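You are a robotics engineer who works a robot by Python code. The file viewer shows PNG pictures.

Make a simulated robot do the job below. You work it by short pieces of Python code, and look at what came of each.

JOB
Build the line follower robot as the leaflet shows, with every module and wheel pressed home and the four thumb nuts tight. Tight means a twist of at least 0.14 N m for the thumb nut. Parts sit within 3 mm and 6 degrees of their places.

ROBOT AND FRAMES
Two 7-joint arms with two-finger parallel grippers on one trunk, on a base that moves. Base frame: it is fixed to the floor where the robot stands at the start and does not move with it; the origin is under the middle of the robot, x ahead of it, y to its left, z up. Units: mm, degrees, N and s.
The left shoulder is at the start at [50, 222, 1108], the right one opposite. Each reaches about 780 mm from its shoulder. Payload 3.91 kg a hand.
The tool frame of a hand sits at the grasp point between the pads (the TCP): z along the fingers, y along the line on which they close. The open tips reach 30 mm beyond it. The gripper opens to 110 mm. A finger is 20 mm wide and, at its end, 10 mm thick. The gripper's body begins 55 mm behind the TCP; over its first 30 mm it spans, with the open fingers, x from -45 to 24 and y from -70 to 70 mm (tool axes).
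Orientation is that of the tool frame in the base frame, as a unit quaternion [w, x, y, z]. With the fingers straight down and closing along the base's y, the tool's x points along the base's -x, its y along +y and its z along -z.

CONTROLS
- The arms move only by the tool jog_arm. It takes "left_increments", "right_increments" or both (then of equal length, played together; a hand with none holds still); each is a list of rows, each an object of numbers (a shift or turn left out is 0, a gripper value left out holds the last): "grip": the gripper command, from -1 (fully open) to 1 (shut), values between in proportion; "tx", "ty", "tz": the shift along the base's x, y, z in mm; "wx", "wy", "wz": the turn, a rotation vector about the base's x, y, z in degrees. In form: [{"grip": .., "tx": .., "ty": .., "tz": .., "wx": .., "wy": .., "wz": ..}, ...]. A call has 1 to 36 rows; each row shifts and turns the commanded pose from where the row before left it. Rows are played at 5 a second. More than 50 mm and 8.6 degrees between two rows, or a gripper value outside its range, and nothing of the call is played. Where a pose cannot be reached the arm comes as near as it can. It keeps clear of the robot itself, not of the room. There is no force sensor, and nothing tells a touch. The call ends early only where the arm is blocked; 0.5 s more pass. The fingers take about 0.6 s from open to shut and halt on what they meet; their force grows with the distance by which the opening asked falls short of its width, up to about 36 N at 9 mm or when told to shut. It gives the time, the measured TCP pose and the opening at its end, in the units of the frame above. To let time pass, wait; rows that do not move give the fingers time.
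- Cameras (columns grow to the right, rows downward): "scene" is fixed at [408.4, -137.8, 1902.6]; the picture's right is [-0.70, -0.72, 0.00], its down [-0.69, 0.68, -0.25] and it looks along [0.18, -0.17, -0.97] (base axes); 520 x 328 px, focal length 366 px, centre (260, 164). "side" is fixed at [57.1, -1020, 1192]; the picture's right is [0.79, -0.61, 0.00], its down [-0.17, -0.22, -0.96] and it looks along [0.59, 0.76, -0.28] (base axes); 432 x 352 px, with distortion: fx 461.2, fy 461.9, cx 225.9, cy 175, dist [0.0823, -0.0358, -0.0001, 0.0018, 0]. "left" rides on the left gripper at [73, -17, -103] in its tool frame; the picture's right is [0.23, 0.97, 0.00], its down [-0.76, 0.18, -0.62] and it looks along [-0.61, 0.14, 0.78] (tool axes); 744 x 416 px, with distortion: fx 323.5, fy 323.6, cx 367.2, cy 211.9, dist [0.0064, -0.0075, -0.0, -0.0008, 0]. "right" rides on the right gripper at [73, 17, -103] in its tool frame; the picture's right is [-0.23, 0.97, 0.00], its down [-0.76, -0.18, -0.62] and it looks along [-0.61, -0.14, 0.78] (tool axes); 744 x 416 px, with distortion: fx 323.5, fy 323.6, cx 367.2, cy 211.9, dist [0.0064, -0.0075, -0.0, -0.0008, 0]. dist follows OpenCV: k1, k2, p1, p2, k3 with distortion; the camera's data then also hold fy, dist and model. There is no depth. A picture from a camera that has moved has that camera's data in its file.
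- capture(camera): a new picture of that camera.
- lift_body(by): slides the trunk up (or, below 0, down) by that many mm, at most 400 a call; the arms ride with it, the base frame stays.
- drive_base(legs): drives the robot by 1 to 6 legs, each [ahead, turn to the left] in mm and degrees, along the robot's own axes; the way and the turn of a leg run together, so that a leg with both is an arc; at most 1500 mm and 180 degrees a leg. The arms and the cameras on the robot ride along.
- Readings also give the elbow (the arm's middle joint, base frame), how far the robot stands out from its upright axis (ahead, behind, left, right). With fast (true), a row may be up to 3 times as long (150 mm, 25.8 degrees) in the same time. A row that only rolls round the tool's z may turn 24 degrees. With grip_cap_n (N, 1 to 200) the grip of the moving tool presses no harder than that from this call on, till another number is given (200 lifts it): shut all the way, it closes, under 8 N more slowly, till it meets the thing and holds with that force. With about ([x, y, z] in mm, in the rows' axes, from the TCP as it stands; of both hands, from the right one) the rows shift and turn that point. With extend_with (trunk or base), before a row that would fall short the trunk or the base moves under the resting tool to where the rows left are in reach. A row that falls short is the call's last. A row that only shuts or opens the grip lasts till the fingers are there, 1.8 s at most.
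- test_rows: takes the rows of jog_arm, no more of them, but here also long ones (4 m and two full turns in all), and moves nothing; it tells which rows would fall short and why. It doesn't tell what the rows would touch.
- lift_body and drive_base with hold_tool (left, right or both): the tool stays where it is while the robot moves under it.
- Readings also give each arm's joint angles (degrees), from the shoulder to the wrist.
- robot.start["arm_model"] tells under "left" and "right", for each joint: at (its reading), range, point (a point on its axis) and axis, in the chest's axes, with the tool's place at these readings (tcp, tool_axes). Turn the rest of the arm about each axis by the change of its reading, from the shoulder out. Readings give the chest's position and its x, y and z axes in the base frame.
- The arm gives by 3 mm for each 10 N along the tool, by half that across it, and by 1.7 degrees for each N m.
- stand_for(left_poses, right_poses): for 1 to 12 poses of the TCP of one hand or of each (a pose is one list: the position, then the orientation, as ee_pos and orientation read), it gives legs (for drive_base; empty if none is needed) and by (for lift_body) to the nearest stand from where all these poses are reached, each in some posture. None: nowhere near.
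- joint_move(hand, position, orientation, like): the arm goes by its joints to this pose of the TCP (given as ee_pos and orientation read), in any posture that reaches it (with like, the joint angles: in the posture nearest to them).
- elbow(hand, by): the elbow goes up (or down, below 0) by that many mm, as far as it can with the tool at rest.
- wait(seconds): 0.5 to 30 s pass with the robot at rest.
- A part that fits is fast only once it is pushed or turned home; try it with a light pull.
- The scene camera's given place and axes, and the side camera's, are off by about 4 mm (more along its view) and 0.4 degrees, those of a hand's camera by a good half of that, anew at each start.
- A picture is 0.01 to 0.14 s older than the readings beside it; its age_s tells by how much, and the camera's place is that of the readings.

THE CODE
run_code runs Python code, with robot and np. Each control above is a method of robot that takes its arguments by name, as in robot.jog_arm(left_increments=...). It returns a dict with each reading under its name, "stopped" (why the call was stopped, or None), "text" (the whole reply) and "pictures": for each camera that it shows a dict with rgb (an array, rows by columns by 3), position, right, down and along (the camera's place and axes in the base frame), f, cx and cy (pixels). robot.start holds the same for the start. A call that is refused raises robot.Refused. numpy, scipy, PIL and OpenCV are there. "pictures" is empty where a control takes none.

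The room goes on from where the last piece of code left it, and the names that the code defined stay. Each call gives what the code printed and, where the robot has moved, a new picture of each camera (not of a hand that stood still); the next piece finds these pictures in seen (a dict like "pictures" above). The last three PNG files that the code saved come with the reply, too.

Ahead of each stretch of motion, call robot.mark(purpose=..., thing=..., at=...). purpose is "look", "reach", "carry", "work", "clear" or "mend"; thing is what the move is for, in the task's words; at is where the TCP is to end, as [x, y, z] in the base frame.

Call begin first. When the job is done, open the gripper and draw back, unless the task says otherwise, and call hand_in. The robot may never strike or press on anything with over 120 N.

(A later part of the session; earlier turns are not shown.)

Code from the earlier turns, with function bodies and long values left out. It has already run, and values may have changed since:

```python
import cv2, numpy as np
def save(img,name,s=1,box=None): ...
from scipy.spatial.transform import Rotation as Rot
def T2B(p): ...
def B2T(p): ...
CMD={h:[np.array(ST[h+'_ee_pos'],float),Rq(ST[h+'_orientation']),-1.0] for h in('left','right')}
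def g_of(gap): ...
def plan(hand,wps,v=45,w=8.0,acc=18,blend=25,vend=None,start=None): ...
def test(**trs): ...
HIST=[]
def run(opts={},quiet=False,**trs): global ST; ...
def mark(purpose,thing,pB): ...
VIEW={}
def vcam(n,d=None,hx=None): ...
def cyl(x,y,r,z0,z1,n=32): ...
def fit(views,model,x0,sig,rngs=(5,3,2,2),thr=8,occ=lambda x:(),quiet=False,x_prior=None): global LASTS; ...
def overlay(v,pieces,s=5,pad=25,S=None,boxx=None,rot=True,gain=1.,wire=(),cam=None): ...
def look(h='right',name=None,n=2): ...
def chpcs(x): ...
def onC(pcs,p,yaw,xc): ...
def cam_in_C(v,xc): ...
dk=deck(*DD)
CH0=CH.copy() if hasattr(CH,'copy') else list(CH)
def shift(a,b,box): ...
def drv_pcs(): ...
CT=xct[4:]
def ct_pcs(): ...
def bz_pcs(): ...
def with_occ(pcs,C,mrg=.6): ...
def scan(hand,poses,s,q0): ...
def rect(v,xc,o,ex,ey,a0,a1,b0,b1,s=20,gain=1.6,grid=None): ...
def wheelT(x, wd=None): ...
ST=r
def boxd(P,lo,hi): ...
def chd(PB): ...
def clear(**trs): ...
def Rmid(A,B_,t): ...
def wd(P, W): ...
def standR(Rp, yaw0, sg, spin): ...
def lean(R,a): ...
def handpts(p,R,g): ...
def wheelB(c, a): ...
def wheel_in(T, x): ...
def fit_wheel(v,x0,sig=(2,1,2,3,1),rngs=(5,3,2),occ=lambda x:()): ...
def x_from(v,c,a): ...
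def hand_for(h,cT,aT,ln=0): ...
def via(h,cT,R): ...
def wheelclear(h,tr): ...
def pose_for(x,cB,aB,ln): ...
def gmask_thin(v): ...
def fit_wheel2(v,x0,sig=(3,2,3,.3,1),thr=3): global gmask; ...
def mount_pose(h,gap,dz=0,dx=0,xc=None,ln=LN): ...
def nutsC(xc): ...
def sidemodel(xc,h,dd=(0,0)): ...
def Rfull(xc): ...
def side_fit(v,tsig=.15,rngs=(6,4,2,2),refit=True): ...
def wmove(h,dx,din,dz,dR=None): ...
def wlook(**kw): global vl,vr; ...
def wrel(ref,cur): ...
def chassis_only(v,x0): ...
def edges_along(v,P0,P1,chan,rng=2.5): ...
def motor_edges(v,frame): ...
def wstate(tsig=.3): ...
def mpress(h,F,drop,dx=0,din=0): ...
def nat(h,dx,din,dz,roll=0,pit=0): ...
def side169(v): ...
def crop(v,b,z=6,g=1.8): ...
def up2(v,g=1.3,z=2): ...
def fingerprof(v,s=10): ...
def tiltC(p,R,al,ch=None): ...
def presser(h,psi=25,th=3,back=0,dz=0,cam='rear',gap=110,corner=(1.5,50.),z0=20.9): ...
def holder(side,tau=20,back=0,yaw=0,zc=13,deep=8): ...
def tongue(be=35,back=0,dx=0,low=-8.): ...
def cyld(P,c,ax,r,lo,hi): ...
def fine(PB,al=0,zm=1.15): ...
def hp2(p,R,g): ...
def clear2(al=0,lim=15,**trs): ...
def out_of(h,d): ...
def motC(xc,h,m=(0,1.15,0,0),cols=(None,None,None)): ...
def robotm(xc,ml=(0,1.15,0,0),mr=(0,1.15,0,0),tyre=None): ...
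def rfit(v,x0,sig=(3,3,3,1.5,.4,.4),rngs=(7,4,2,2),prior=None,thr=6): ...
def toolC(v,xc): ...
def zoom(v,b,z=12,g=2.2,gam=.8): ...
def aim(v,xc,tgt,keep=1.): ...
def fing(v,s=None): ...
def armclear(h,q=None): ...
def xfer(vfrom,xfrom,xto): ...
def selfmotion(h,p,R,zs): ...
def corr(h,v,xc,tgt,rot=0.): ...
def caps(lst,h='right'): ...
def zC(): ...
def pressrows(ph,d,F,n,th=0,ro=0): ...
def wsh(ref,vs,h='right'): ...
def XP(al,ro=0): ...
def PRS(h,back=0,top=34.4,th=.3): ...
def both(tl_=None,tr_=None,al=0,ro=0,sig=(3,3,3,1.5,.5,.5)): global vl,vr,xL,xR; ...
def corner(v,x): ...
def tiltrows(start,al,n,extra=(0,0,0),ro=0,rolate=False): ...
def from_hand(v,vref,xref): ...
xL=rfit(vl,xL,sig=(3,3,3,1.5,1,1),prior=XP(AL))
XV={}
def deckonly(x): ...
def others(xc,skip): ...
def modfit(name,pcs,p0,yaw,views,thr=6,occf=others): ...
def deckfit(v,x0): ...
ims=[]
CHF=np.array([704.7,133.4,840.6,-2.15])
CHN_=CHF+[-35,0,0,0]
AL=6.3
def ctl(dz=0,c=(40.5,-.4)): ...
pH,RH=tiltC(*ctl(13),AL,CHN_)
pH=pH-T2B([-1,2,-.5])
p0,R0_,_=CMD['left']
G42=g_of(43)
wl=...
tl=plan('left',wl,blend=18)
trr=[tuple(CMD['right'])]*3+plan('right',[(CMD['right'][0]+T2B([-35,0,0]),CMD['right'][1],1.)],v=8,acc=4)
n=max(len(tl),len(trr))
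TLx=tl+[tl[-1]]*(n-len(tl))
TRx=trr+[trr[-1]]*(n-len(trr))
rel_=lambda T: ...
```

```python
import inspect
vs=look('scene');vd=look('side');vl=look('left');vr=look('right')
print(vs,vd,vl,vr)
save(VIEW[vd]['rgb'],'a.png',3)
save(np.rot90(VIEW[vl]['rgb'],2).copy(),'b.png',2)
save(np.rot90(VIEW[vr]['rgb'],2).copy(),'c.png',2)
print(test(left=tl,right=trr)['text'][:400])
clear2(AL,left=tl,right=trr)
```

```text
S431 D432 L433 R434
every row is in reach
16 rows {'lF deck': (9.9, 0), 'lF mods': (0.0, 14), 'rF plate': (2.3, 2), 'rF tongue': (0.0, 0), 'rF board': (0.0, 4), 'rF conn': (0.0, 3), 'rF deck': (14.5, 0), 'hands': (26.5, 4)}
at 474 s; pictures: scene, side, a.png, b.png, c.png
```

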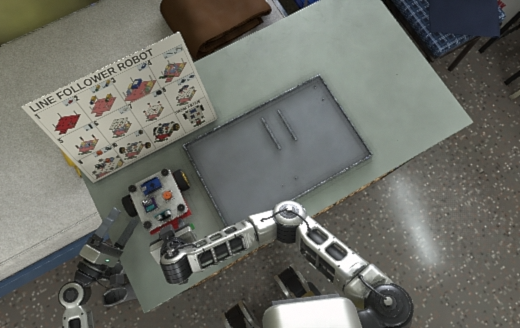

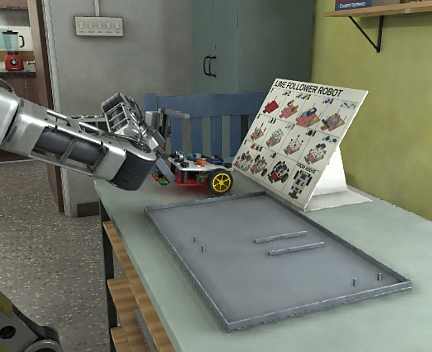

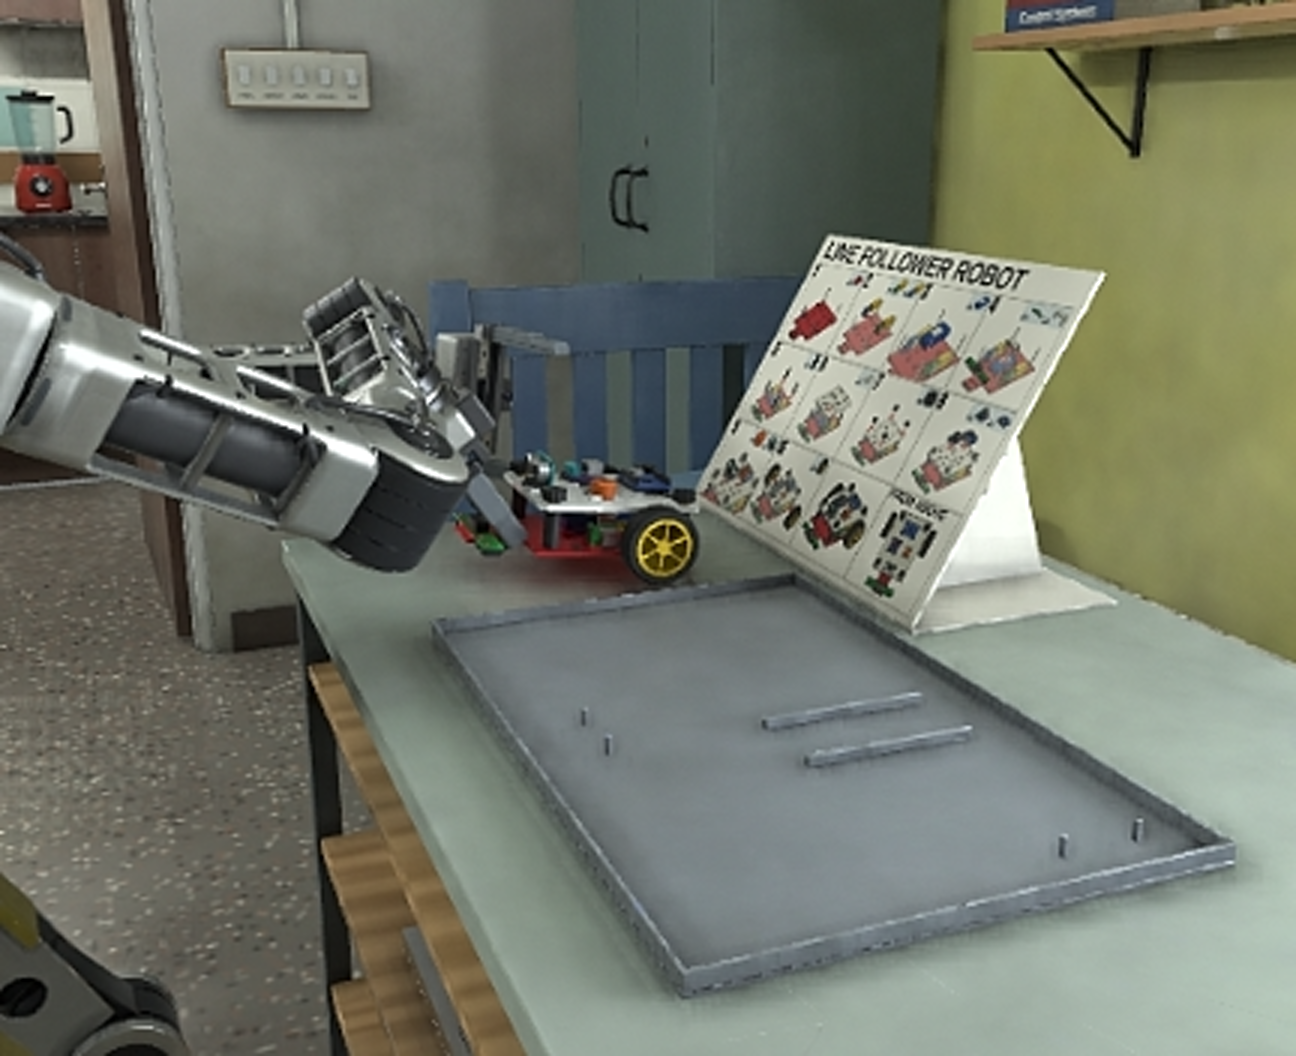

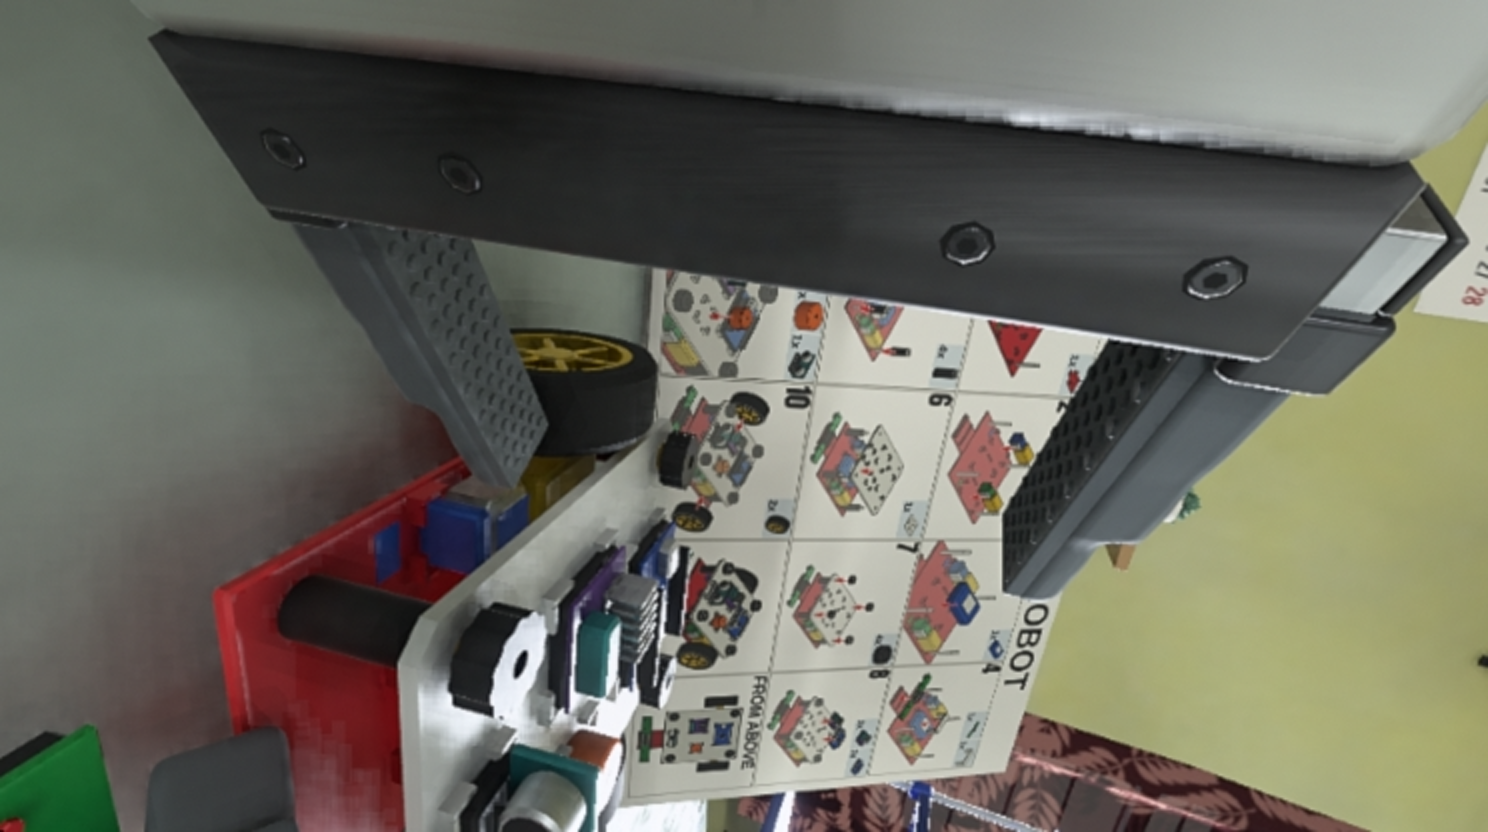

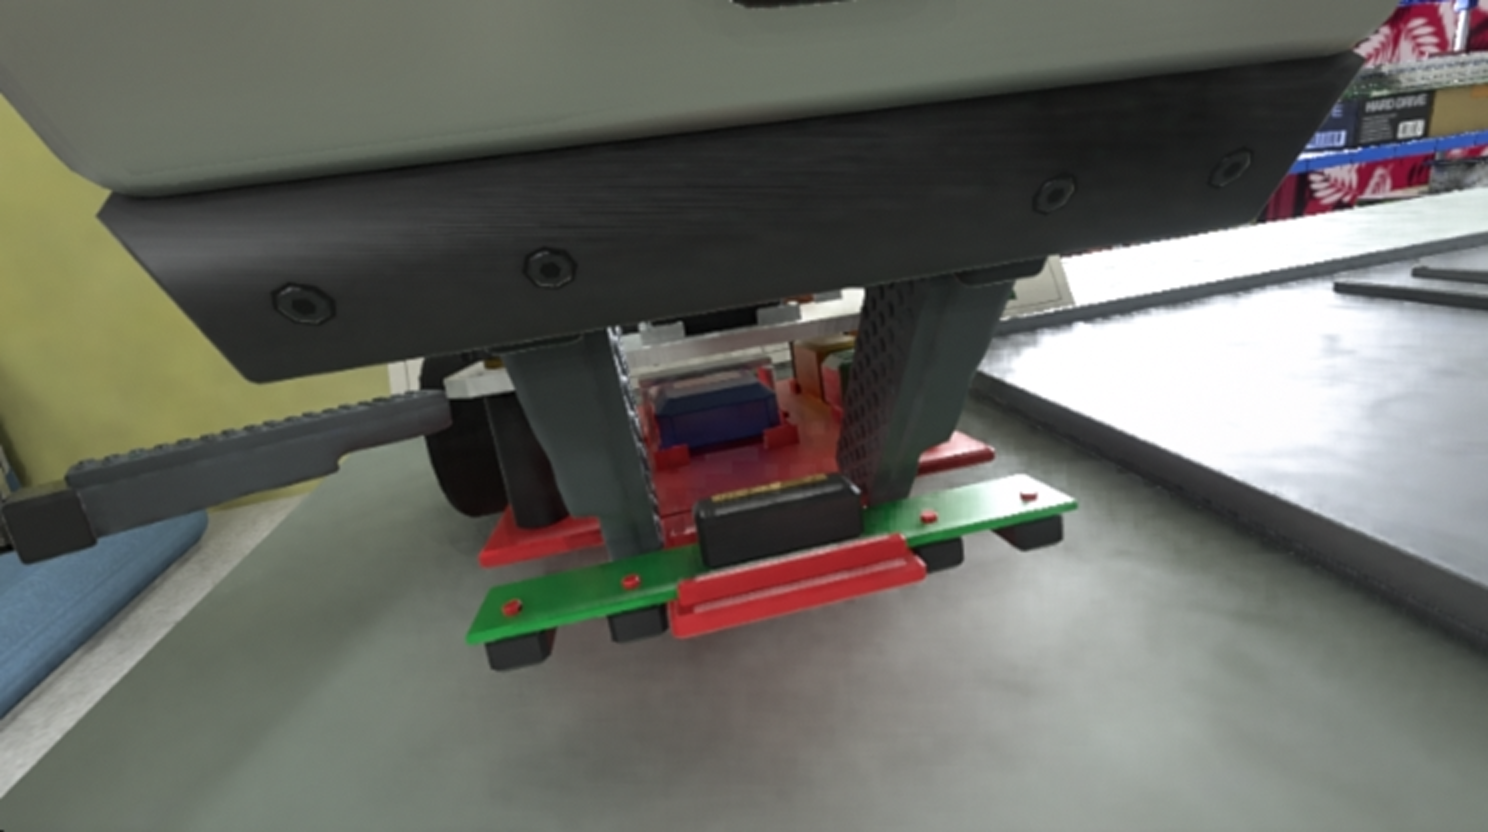

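```python
mark('mend','controller',pH)
run(left=tl,right=trr)
CHF=np.array(CHN_,float)
vl=look('left');vr=look('right');print(vl,vr)
save(np.rot90(VIEW[vl]['rgb'],2).copy(),'b.png',2)
save(np.rot90(VIEW[vr]['rgb'],2).copy(),'c.png',2)
```

```text
left T [723.68 131.66 935.1 ] read-cmd [0.06 2.65 0.59] rot [ 0.06 -0.22 -0.26] gap 42.7 q [91.1, 1.5, -90.2, 33.5, 93.3, -96.4, 115.4]
right T [579.32 135.35 880.1 ] read-cmd [-1.78 -0.52 -0.57] rot [ 0.11 -0.02  0.12] gap 43.1 q [59.2, -5.3, -74.5, 90.8, 23.5, -105.2, 83.5]
L435 R436
at 477 s; pictures: scene, right, left, side, b.png, c.png
```

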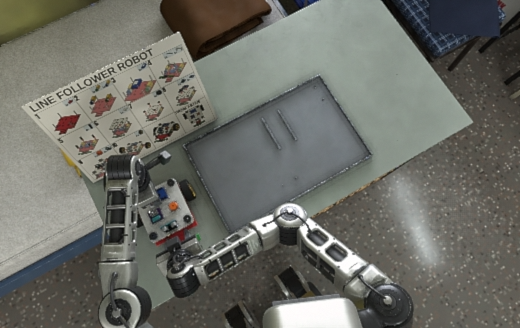

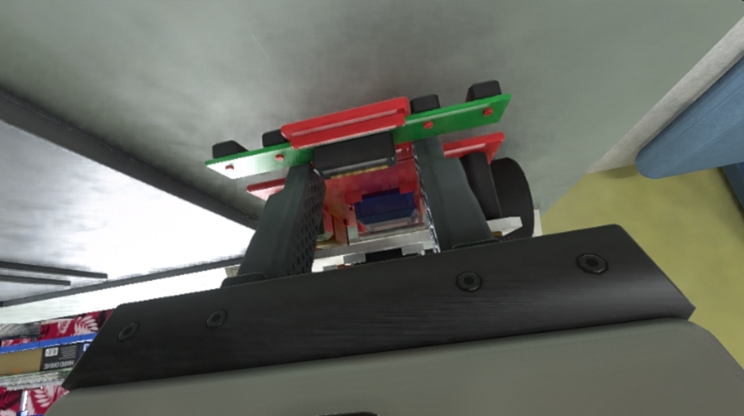

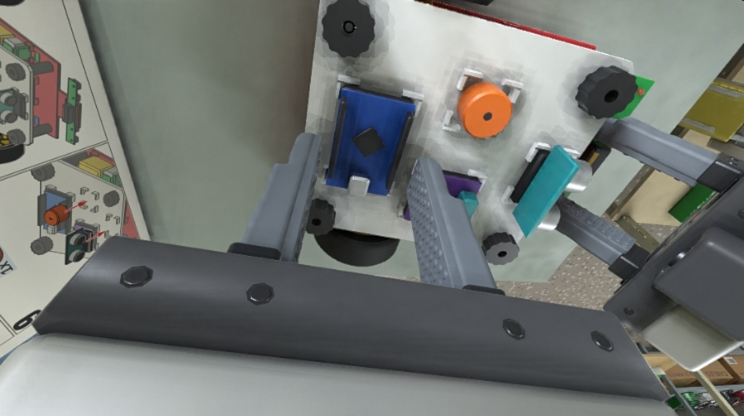

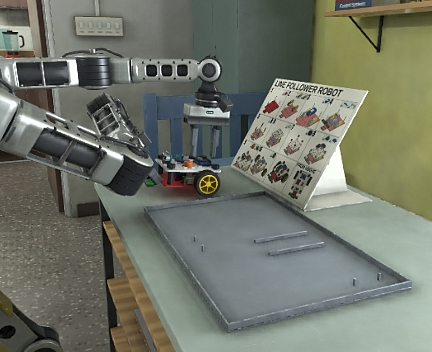

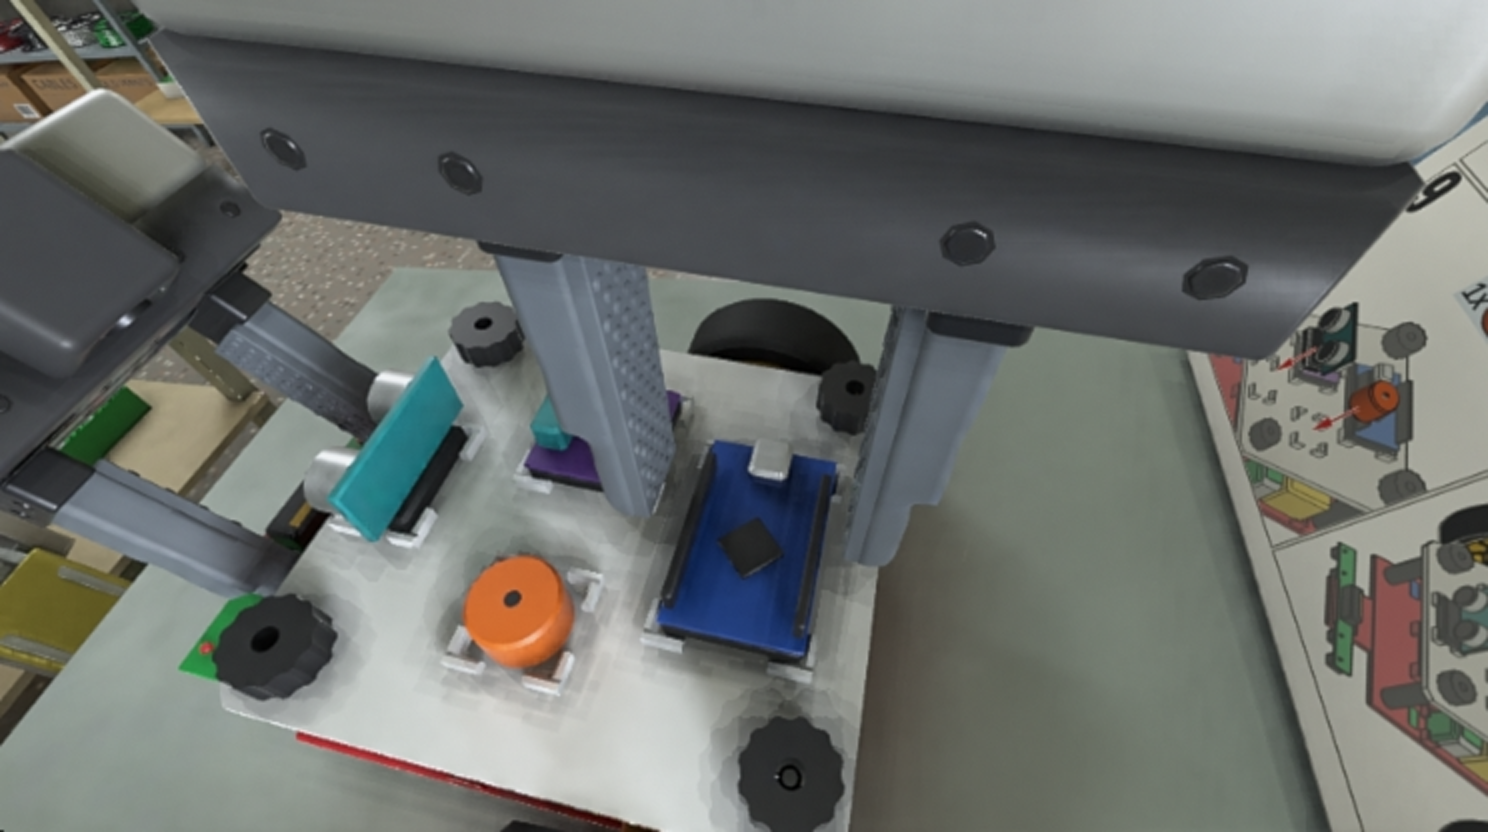

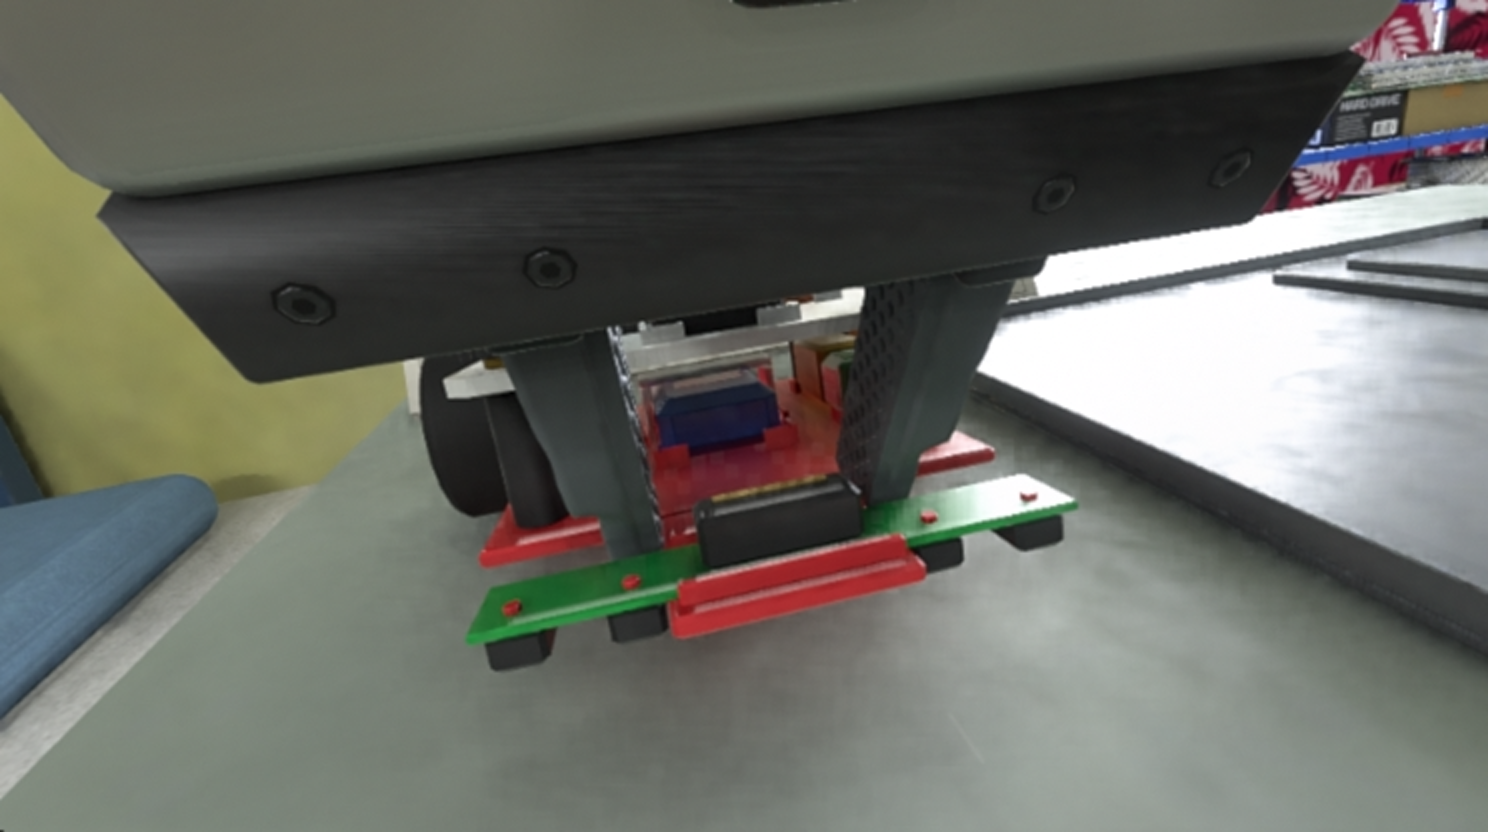

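```python
x0=XP(AL);print(x0)
r=deckfit('L435',x0);print(type(r))
xc=r[0] if isinstance(r,tuple) else r
print(np.round(xc,2))
XV['L435']=xc
p,R=toolC('L435',xc);print(p.round(2),R.round(3))
xm,md,S=modfit('ctrl',ct_pcs(),(40.2,-.35,40.5),90,['L435'])
save(overlay('L435',md(xm,'L435'),s=8,S=S['L435'],gain=1.3),'a.png')
m=chpcs(xc)[:2]+onC(dk[:1],(1.05,-.4,38.9),0,xc)+nutsC(xc)
save(overlay('L435',m,s=3,boxx=(290,0,670,300)),'b.png')
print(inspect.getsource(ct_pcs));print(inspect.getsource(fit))
```

```text
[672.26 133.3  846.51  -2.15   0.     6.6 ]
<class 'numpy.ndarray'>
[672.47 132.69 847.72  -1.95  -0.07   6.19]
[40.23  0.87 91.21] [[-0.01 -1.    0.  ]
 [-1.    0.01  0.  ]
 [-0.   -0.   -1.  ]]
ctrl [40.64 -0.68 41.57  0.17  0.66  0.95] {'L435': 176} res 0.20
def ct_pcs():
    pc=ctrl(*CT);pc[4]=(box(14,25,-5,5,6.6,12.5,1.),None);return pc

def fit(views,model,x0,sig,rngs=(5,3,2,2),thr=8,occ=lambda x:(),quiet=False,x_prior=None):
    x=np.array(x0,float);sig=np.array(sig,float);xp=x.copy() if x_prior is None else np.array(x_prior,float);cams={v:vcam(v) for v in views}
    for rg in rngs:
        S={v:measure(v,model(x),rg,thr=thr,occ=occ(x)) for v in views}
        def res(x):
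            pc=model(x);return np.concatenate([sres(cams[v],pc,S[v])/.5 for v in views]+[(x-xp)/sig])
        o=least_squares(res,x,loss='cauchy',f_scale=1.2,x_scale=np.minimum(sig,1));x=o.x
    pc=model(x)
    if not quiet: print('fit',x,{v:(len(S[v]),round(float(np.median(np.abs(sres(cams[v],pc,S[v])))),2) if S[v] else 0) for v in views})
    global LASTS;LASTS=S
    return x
at 477 s; pictures: a.png, b.png
```

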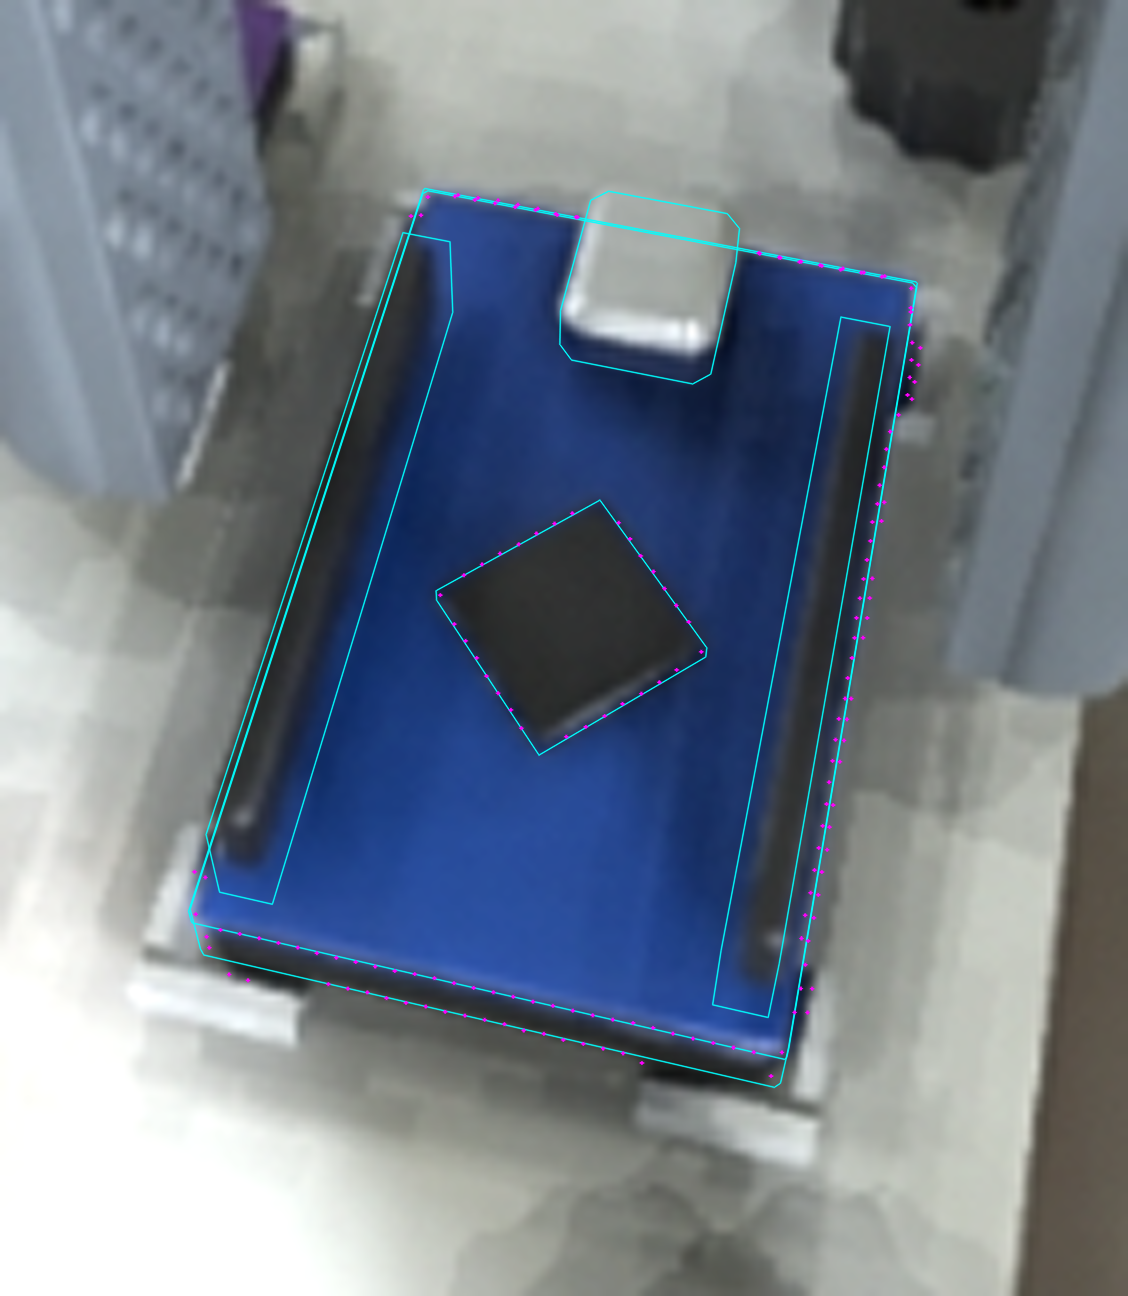

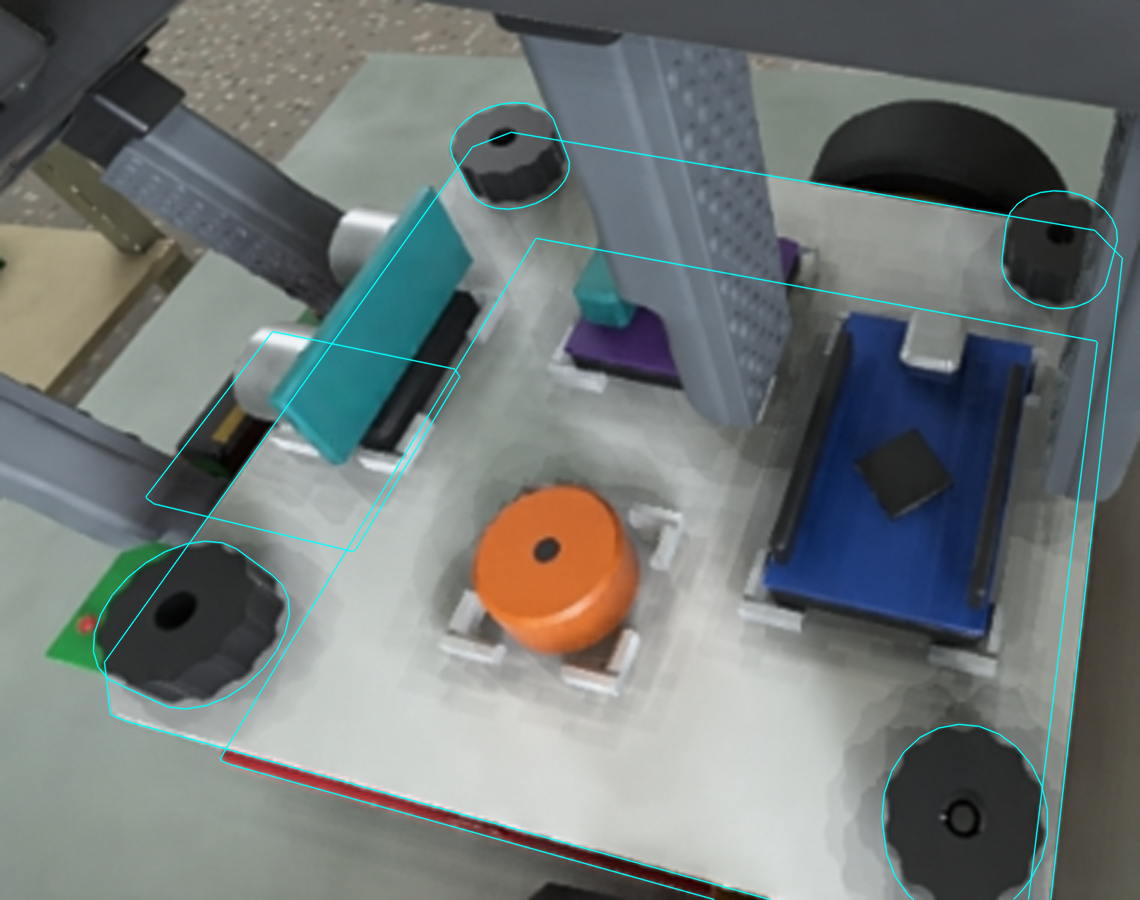

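```python
print(CT)
for P in ct_pcs(): print(P[0].min(0).round(1),P[0].max(0).round(1),P[1])
print(ST['text'])
# history around the controller's first press
for i,(c,r) in enumerate(HIST):
    try:
        g=r['right_gripper_opening'] if 'right_gripper_opening' in r else None
    except Exception as e: g=None
print([k for k in HIST[-1][1]])
```

```text
[26.01 17.08  6.59 -4.12  8.35 15.26 24.33  3.02 14.65]
[-26.  -17.1   0. ] [26.  17.1  6.6] dark
[-26.  -17.1   5. ] [26.  17.1  6.6] blue
[-24.5  12.6   6.6] [16.5 15.7 14.6] None
[-24.5 -15.7   6.6] [ 16.5 -12.6  14.6] None
[14.  -5.   6.6] [25.   5.  12.5] None
[-12.5  -8.4   6.6] [4.2 8.4 7.8] unblue
time_s: 477.3
left_ee_pos: [733.4, -56.3, 935.1]
left_orientation: [-0.031, -0.593, 0.803, 0.043]
left_finger_gap: 42.7
left_joint angles: [91.1, 1.5, -90.2, 33.5, 93.3, -96.4, 115.4]
left_elbow: [526.3, 118.0, 1117.7]
right_ee_pos: [594.7, -16.1, 880.1]
right_orientation: [0.284, 0.138, 0.948, -0.039]
right_finger_gap: 43.1
right_joint angles: [59.2, -5.3, -74.5, 90.8, 23.5, -105.2, 83.5]
right_elbow: [414.7, -254.6, 968.8]
left joints allow a turn about the tool's z of: [280.0, -50.0]
right joints allow a turn about the tool's z of: [120.0, -290.0]
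trunk travel left (down, up): [-353.0, 130.0]
robot x, y, heading: [143.2, -26.9, -10.5]
stands out: [653.0, 293.0, 293.0, 293.0]
chest position: [144.6, -27.7, 1113.2]
chest axes: [[0.9838, -0.1793, 0.0001], [0.1793, 0.9838, -0.0001], [-0.0001, 0.0001, 1.0]]
['stopped', 'text', 'time_s', 'left_ee_pos', 'left_orientation', 'left_finger_gap', 'left_joint angles', 'left_elbow', 'right_ee_pos', 'right_orientation', 'right_finger_gap', 'right_joint angles', 'right_elbow', "left joints allow a turn about the tool's z of", "right joints allow a turn about the tool's z of", 'trunk travel left (down, up)', 'robot x, y, heading', 'stands out', 'chest position', 'chest axes']
at 477 s; pictures: none, as the robot has not moved
```

```python
for i,(c,r) in enumerate(HIST):
    for h in('left','right'):
        if 30<r[h+'_finger_gap']<32.6 and c[h][2]>.5:
            for j in (i,):
                pe=np.array(r[h+'_ee_pos']);print(i,h,r['time_s'],'cmd',B2T(c[h][0]).round(1),'read',B2T(pe).round(1),'d',(pe-c[h][0]).round(2),'gap',r[h+'_finger_gap'],'g',round(c[h][2],2))
```

```text
132 right 369.6 cmd [713.1 -73.9 860.9] read [715.5 -72.1 863.3] d [2.84 1.13 2.35] gap 31.3 g 1.0
133 right 372.3 cmd [743.2 129.6 923.6] read [746.4 132.  925.3] d [3.76 1.56 1.73] gap 31.3 g 1.0
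134 right 373.9 cmd [742.6 129.  907.3] read [745.2 130.8 919.4] d [ 2.96  1.08 12.13] gap 31.3 g 1.0
135 right 374.8 cmd [742.6 129.  919. ] read [745.3 130.7 919.4] d [3.06 0.98 0.43] gap 31.3 g 1.0
136 right 375.3 cmd [742.6 129.  919.9] read [747.1 129.2 919.9] d [ 4.36 -0.92  0.03] gap 31.3 g 1.0
at 477 s; pictures: none, as the robot has not moved
```

```python
for i in range(120,156):
    c,r=HIST[i];h='right';pe=np.array(r[h+'_ee_pos']);pl=np.array(r['left_ee_pos'])
    print(i,r['time_s'],'cmd',B2T(c[h][0]).round(1),'read',B2T(pe).round(1),'d',(pe-c[h][0]).round(2),'gap',r[h+'_finger_gap'],'g',round(c[h][2],2),'| L',B2T(pl).round(0),(pl-c['left'][0]).round(1),r['left_finger_gap'])
```

```text
120 347.2 cmd [759.8  79.4 913.8] read [762.1  80.1 917.1] d [2.44 0.1  3.33] gap 19.6 g 1.0 | L [582. 135. 871.] [ 0.6 -0.9 -0.6] 28.8
121 349.7 cmd [759.8  79.4 913.8] read [762.   79.8 916.9] d [ 2.24 -0.2   3.13] gap 20.1 g 1.0 | L [581. 135. 871.] [ 0.4 -0.8 -0.6] 28.8
122 350.4 cmd [759.8  79.4 913.8] read [761.8  79.8 917. ] d [ 2.04 -0.1   3.23] gap 19.5 g 1.0 | L [581. 135. 871.] [ 0.4 -0.7 -0.6] 28.8
123 354.1 cmd [ 738.  -390.1  890. ] read [ 741.  -390.6  891.5] d [ 2.75 -1.28  1.5 ] gap 33.4 g 0.38 | L [581. 135. 871.] [ 0.4 -0.8 -0.5] 28.8
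124 355.5 cmd [ 736.8 -390.1  859.9] read [ 739.7 -389.3  860.8] d [3.04 0.03 0.92] gap 19.3 g 1.0 | L [581. 135. 871.] [ 0.4 -0.9 -0.6] 28.8
125 359.3 cmd [700.7 155.4 923.3] read [703.1 156.  926.2] d [ 2.45 -0.    2.89] gap 19.3 g 1.0 | L [581. 135. 871.] [ 0.4 -0.9 -0.6] 28.8
126 360.8 cmd [699.8 155.2 907.6] read [703.6 155.2 918.1] d [ 3.75 -0.89 10.49] gap 19.3 g 1.0 | L [581. 135. 871.] [ 0.2 -0.8 -0.3] 28.8
127 361.6 cmd [699.8 155.2 917.8] read [703.6 155.2 918.1] d [ 3.75 -0.89  0.29] gap 19.3 g 1.0 | L [581. 135. 871.] [ 0.4 -0.9 -0.7] 28.8
128 362.3 cmd [699.8 155.2 920. ] read [701.5 156.7 922. ] d [2.05 1.01 1.99] gap 19.3 g 1.0 | L [582. 135. 871.] [ 0.5 -0.8 -0.5] 28.8
129 363.8 cmd [700.3 154.8 903.8] read [703.5 156.1 917.9] d [ 3.46  0.44 14.09] gap 19.3 g 1.0 | L [581. 135. 872.] [ 0.1 -1.  -0.2] 28.8
130 365.0 cmd [700.3 154.8 917.7] read [704.1 155.9 918. ] d [3.96 0.04 0.29] gap 19.3 g 1.0 | L [582. 135. 871.] [ 0.6 -1.1 -0.4] 28.8
131 368.2 cmd [714.5 -73.9 885. ] read [717.6 -72.6 886.5] d [3.32 0.49 1.5 ] gap 46.2 g 0.16 | L [582. 135. 871.] [ 0.6 -0.9 -0.6] 28.8
132 369.6 cmd [713.1 -73.9 860.9] read [715.5 -72.1 863.3] d [2.84 1.13 2.35] gap 31.3 g 1.0 | L [582. 135. 871.] [ 0.6 -0.9 -0.6] 28.8
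133 372.3 cmd [743.2 129.6 923.6] read [746.4 132.  925.3] d [3.76 1.56 1.73] gap 31.3 g 1.0 | L [582. 135. 871.] [ 0.5 -0.9 -0.6] 28.8
134 373.9 cmd [742.6 129.  907.3] read [745.2 130.8 919.4] d [ 2.96  1.08 12.13] gap 31.3 g 1.0 | L [581. 135. 872.] [ 0.3 -0.9 -0.2] 28.8
135 374.8 cmd [742.6 129.  919. ] read [745.3 130.7 919.4] d [3.06 0.98 0.43] gap 31.3 g 1.0 | L [582. 135. 871.] [ 0.5 -1.  -0.7] 28.8
136 375.3 cmd [742.6 129.  919.9] read [747.1 129.2 919.9] d [ 4.36 -0.92  0.03] gap 31.3 g 1.0 | L [582. 137. 872.] [1.5 1.2 0.7] 28.8
137 379.2 cmd [549.2 -62.  886. ] read [551.7 -61.3 888.4] d [2.61 0.04 2.4 ] gap 36.4 g 0.35 | L [581. 137. 872.] [1.  1.4 0.2] 28.8
138 380.6 cmd [548.2 -63.2 858.3] read [550.4 -63.7 859.8] d [ 2.01 -1.02  1.49] gap 20.1 g 1.0 | L [581. 137. 872.] [1.  1.4 0.2] 28.8
139 382.8 cmd [692.7 101.5 921. ] read [696.3 102.9 924.3] d [3.81 0.37 3.28] gap 20.1 g 1.0 | L [581. 136. 871.] [ 0.7  0.  -0.5] 28.8
140 384.4 cmd [691.5 101.3 905.1] read [695.  103.1 915.3] d [ 3.8   0.92 10.18] gap 20.1 g 1.0 | L [581. 136. 872.] [ 0.4 -0.1 -0.2] 28.8
141 385.4 cmd [691.5 101.3 914.9] read [694.1 101.9 914.6] d [ 2.6  -0.08 -0.32] gap 20.1 g 1.0 | L [581. 136. 871.] [ 0.5  0.  -0.5] 28.8
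142 390.0 cmd [ 569.2 -284.   903. ] read [ 571.9 -283.1  905.2] d [2.81 0.15 2.2 ] gap 62.2 g -0.13 | L [581. 136. 871.] [ 0.7  0.1 -0.5] 28.8
143 392.0 cmd [ 566.5 -286.2  864.6] read [ 569.1 -285.5  866.4] d [ 2.7  -0.04  1.83] gap 43.8 g 1.0 | L [581. 136. 871.] [ 0.7  0.  -0.5] 28.8
144 395.3 cmd [649.5 132.8 926.8] read [653.5 134.  929.3] d [4.18 0.18 2.54] gap 43.8 g 1.0 | L [581. 136. 871.] [ 0.6  0.  -0.4] 28.8
145 397.0 cmd [648.6 133.8 911.5] read [651.4 133.5 923. ] d [ 2.65 -1.03 11.54] gap 43.8 g 1.0 | L [582. 135. 872.] [ 0.6 -0.5  0.2] 28.8
146 397.9 cmd [648.6 133.8 922.1] read [651.7 134.8 921.6] d [ 3.25  0.17 -0.46] gap 43.8 g 1.0 | L [582. 136. 871.] [ 1.8  0.4 -0.9] 28.8
147 398.5 cmd [648.6 133.8 919.5] read [651.4 134.9 921.5] d [2.95 0.37 2.04] gap 43.8 g 1.0 | L [581. 136. 874.] [0.2 0.2 0.1] 28.8
148 399.2 cmd [648.6 133.8 917.5] read [651.4 134.9 921.5] d [2.95 0.37 4.04] gap 43.8 g 1.0 | L [583. 136. 878.] [ 1.3 -0.3 -0.3] 28.8
149 400.4 cmd [648.6 133.8 917.5] read [651.4 134.9 921.5] d [2.95 0.37 4.04] gap 43.8 g 1.0 | L [583. 136. 872.] [ 1.  -0.9  1. ] 28.8
150 401.3 cmd [648.6 133.8 917.5] read [651.2 134.9 921.5] d [2.75 0.37 4.04] gap 43.8 g 1.0 | L [583. 137. 871.] [-0.9  0.7  5.3] 28.8
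151 402.1 cmd [648.6 133.8 919.5] read [651.3 134.9 921.5] d [2.85 0.37 2.04] gap 43.8 g 1.0 | L [583. 137. 871.] [ 1.2  0.4 -0.6] 28.8
152 403.0 cmd [648.6 133.8 919.5] read [652.7 133.6 924. ] d [ 3.85 -1.23  4.54] gap 43.8 g 1.0 | L [583. 137. 871.] [ 0.9  0.2 -2.2] 28.8
153 405.2 cmd [648.6 133.8 975.5] read [651.6 134.  978.3] d [ 2.95 -0.63  2.84] gap 81.6 g -0.49 | L [552. 137. 929.] [0.3 0.7 1.2] 81.8
154 411.8 cmd [ 591.8 -433.4  886.2] read [ 589.9 -434.   885.5] d [-2.03 -0.07 -0.74] gap 81.6 g -0.49 | L [630. -11. 888.] [0.5 2.2 0.2] 81.8
155 413.8 cmd [ 592.9 -404.1  856. ] read [ 592.3 -405.7  854.9] d [-0.96 -1.37 -1.1 ] gap 63.4 g 1.0 | L [634. -42. 856.] [1.6 0.3 0.2] 63.5
at 477 s; pictures: none, as the robot has not moved
```

```python
for nm,pcs,c,yaw in(('drv',drv_pcs(),(-7.9,23.6,38.9),0),('bz',bz_pcs(),(-8,-30.4,38.9),0)):
    for P in pcs: print(nm,(P[0]+c).min(0).round(1),(P[0]+c).max(0).round(1))
print(len(dk))
for P in dk[1:]:
    a=P[0]+np.array((1.05,-.4,38.9))
    if a[:,0].min()>15: print('br',a.min(0).round(1),a.max(0).round(1))
pG,RG=aim('L435',xc,ctl(.2,c=(40.6,-.6)))
print(B2T(pG).round(2),B2T(CMD['left'][0]).round(2),np.degrees(Rot.from_matrix(RG@CMD['left'][1].T).as_rotvec()).round(2))
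```

```text
drv [-24.9   6.6  38.9] [ 9.1 40.6 45.8]
drv [-24.9   6.6  44.2] [ 9.1 40.6 45.8]
drv [-23.9  12.7  45.8] [-14.8  34.5  55.1]
drv [-7.9 14.6 45.8] [ 6.1 32.6 58.9]
bz [-19.  -41.3  38.9] [  2.9 -19.4  52.1]
bz [ -9.8 -32.2  52.1] [ -6.2 -28.6  52.1]
5
br [ 56.1 -53.3  38.9] [ 61.9 -47.5  38.9]
br [56.1 46.7 38.9] [61.9 52.5 38.9]
[722.69 127.56 923.03] [723.61 129.01 934.51] [-0.12  0.08  0.53]
at 477 s; pictures: none, as the robot has not moved
```

```python
mark('mend','controller',pG)
t=plan('left',[(pG,RG,g_of(39.5))],v=6,acc=4)
print(len(t))
run(left=t)
def chk(name=None,x0=None,z0=41,show=True):
    v=look('left',name,n=3);x=deckfit(v,xc if x0 is None else x0);XV[v]=x
    p,R=toolC(v,x);print(v,'xc',x.round(2),'tool',p.round(2),'rot',np.degrees(Rot.from_matrix(R@ctl()[1].T).as_rotvec()).round(2))
    xm,md,S=modfit('ctrl',ct_pcs(),(40.4,-.5,z0),90,[v])
    if show: save(overlay(v,md(xm,v)[:2]+md(xm,v)[5:],s=8,S=S[v],gain=1.3,pad=22),'a.png')
    return v,x,xm
v1,x1,m1=chk()
```

```text
4
left T [721.5  129.33 921.5 ] read-cmd [-1.19  1.78 -1.53] rot [-0.21 -0.08 -0.36] gap 39.8 q [89.7, 2.0, -90.0, 34.5, 92.9, -95.2, 116.3]
L437 xc [672.23 132.81 847.65  -1.88  -0.05   6.17] tool [40.14 -0.74 78.41] rot [-0.34  0.15 -0.07]
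ctrl [40.71 -0.75 41.64  0.24  0.53  1.05] {'L437': 169} res 0.18
at 478 s; pictures: scene, left, side, a.png
```

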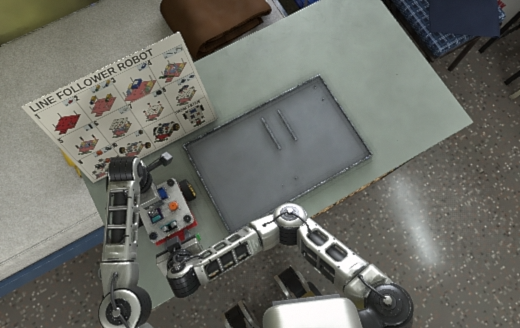

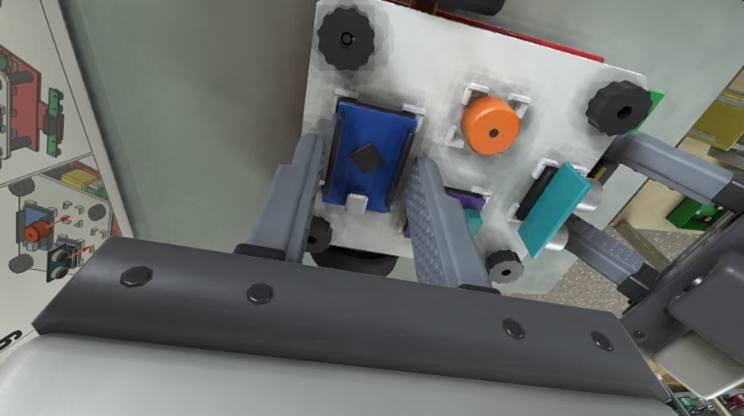

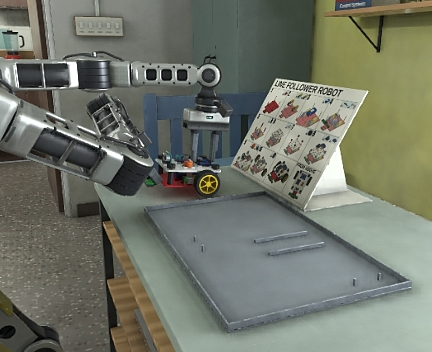

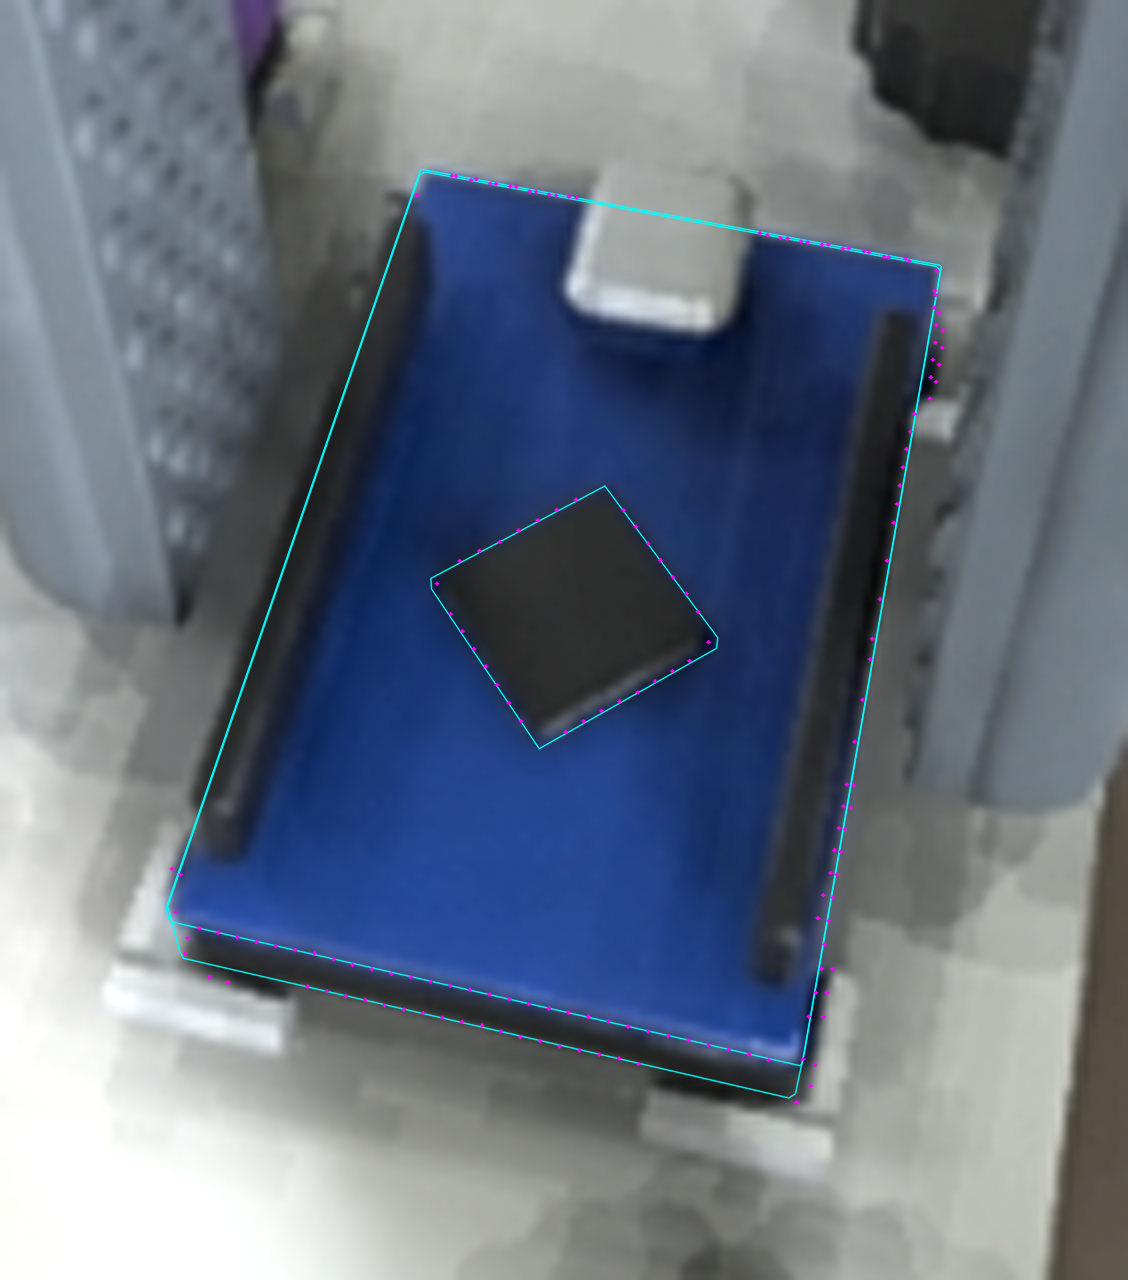

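```python
Z=zC()
p,R,g=CMD['left']
p1=p+Z@np.array([.5,.1,1.8])
mark('mend','controller',p1+Z[:,2]*4.5)
run(left=[(p1,R,g),(p1,R,g),(p1,R,1.)])
v2,x2,m2=chk(z0=41.6)
print(ST['right_ee_pos'])
```

```text
left T [721.81 129.73 925.4 ] read-cmd [-1.57  2.09  0.63] rot [-0.19 -0.24 -0.36] gap 31.6 q [89.9, 1.6, -89.9, 33.8, 92.9, -95.4, 116.1]
L438 xc [672.81 133.13 848.79  -1.95   0.     6.02] tool [40.63 -1.28 80.63] rot [-0.36  0.13 -0.1 ]
ctrl [40.72 -1.03 41.88  0.09  0.42  1.24] {'L438': 143} res 0.17
[594.8, -16.2, 880.1]
at 479 s; pictures: scene, left, side, a.png
```

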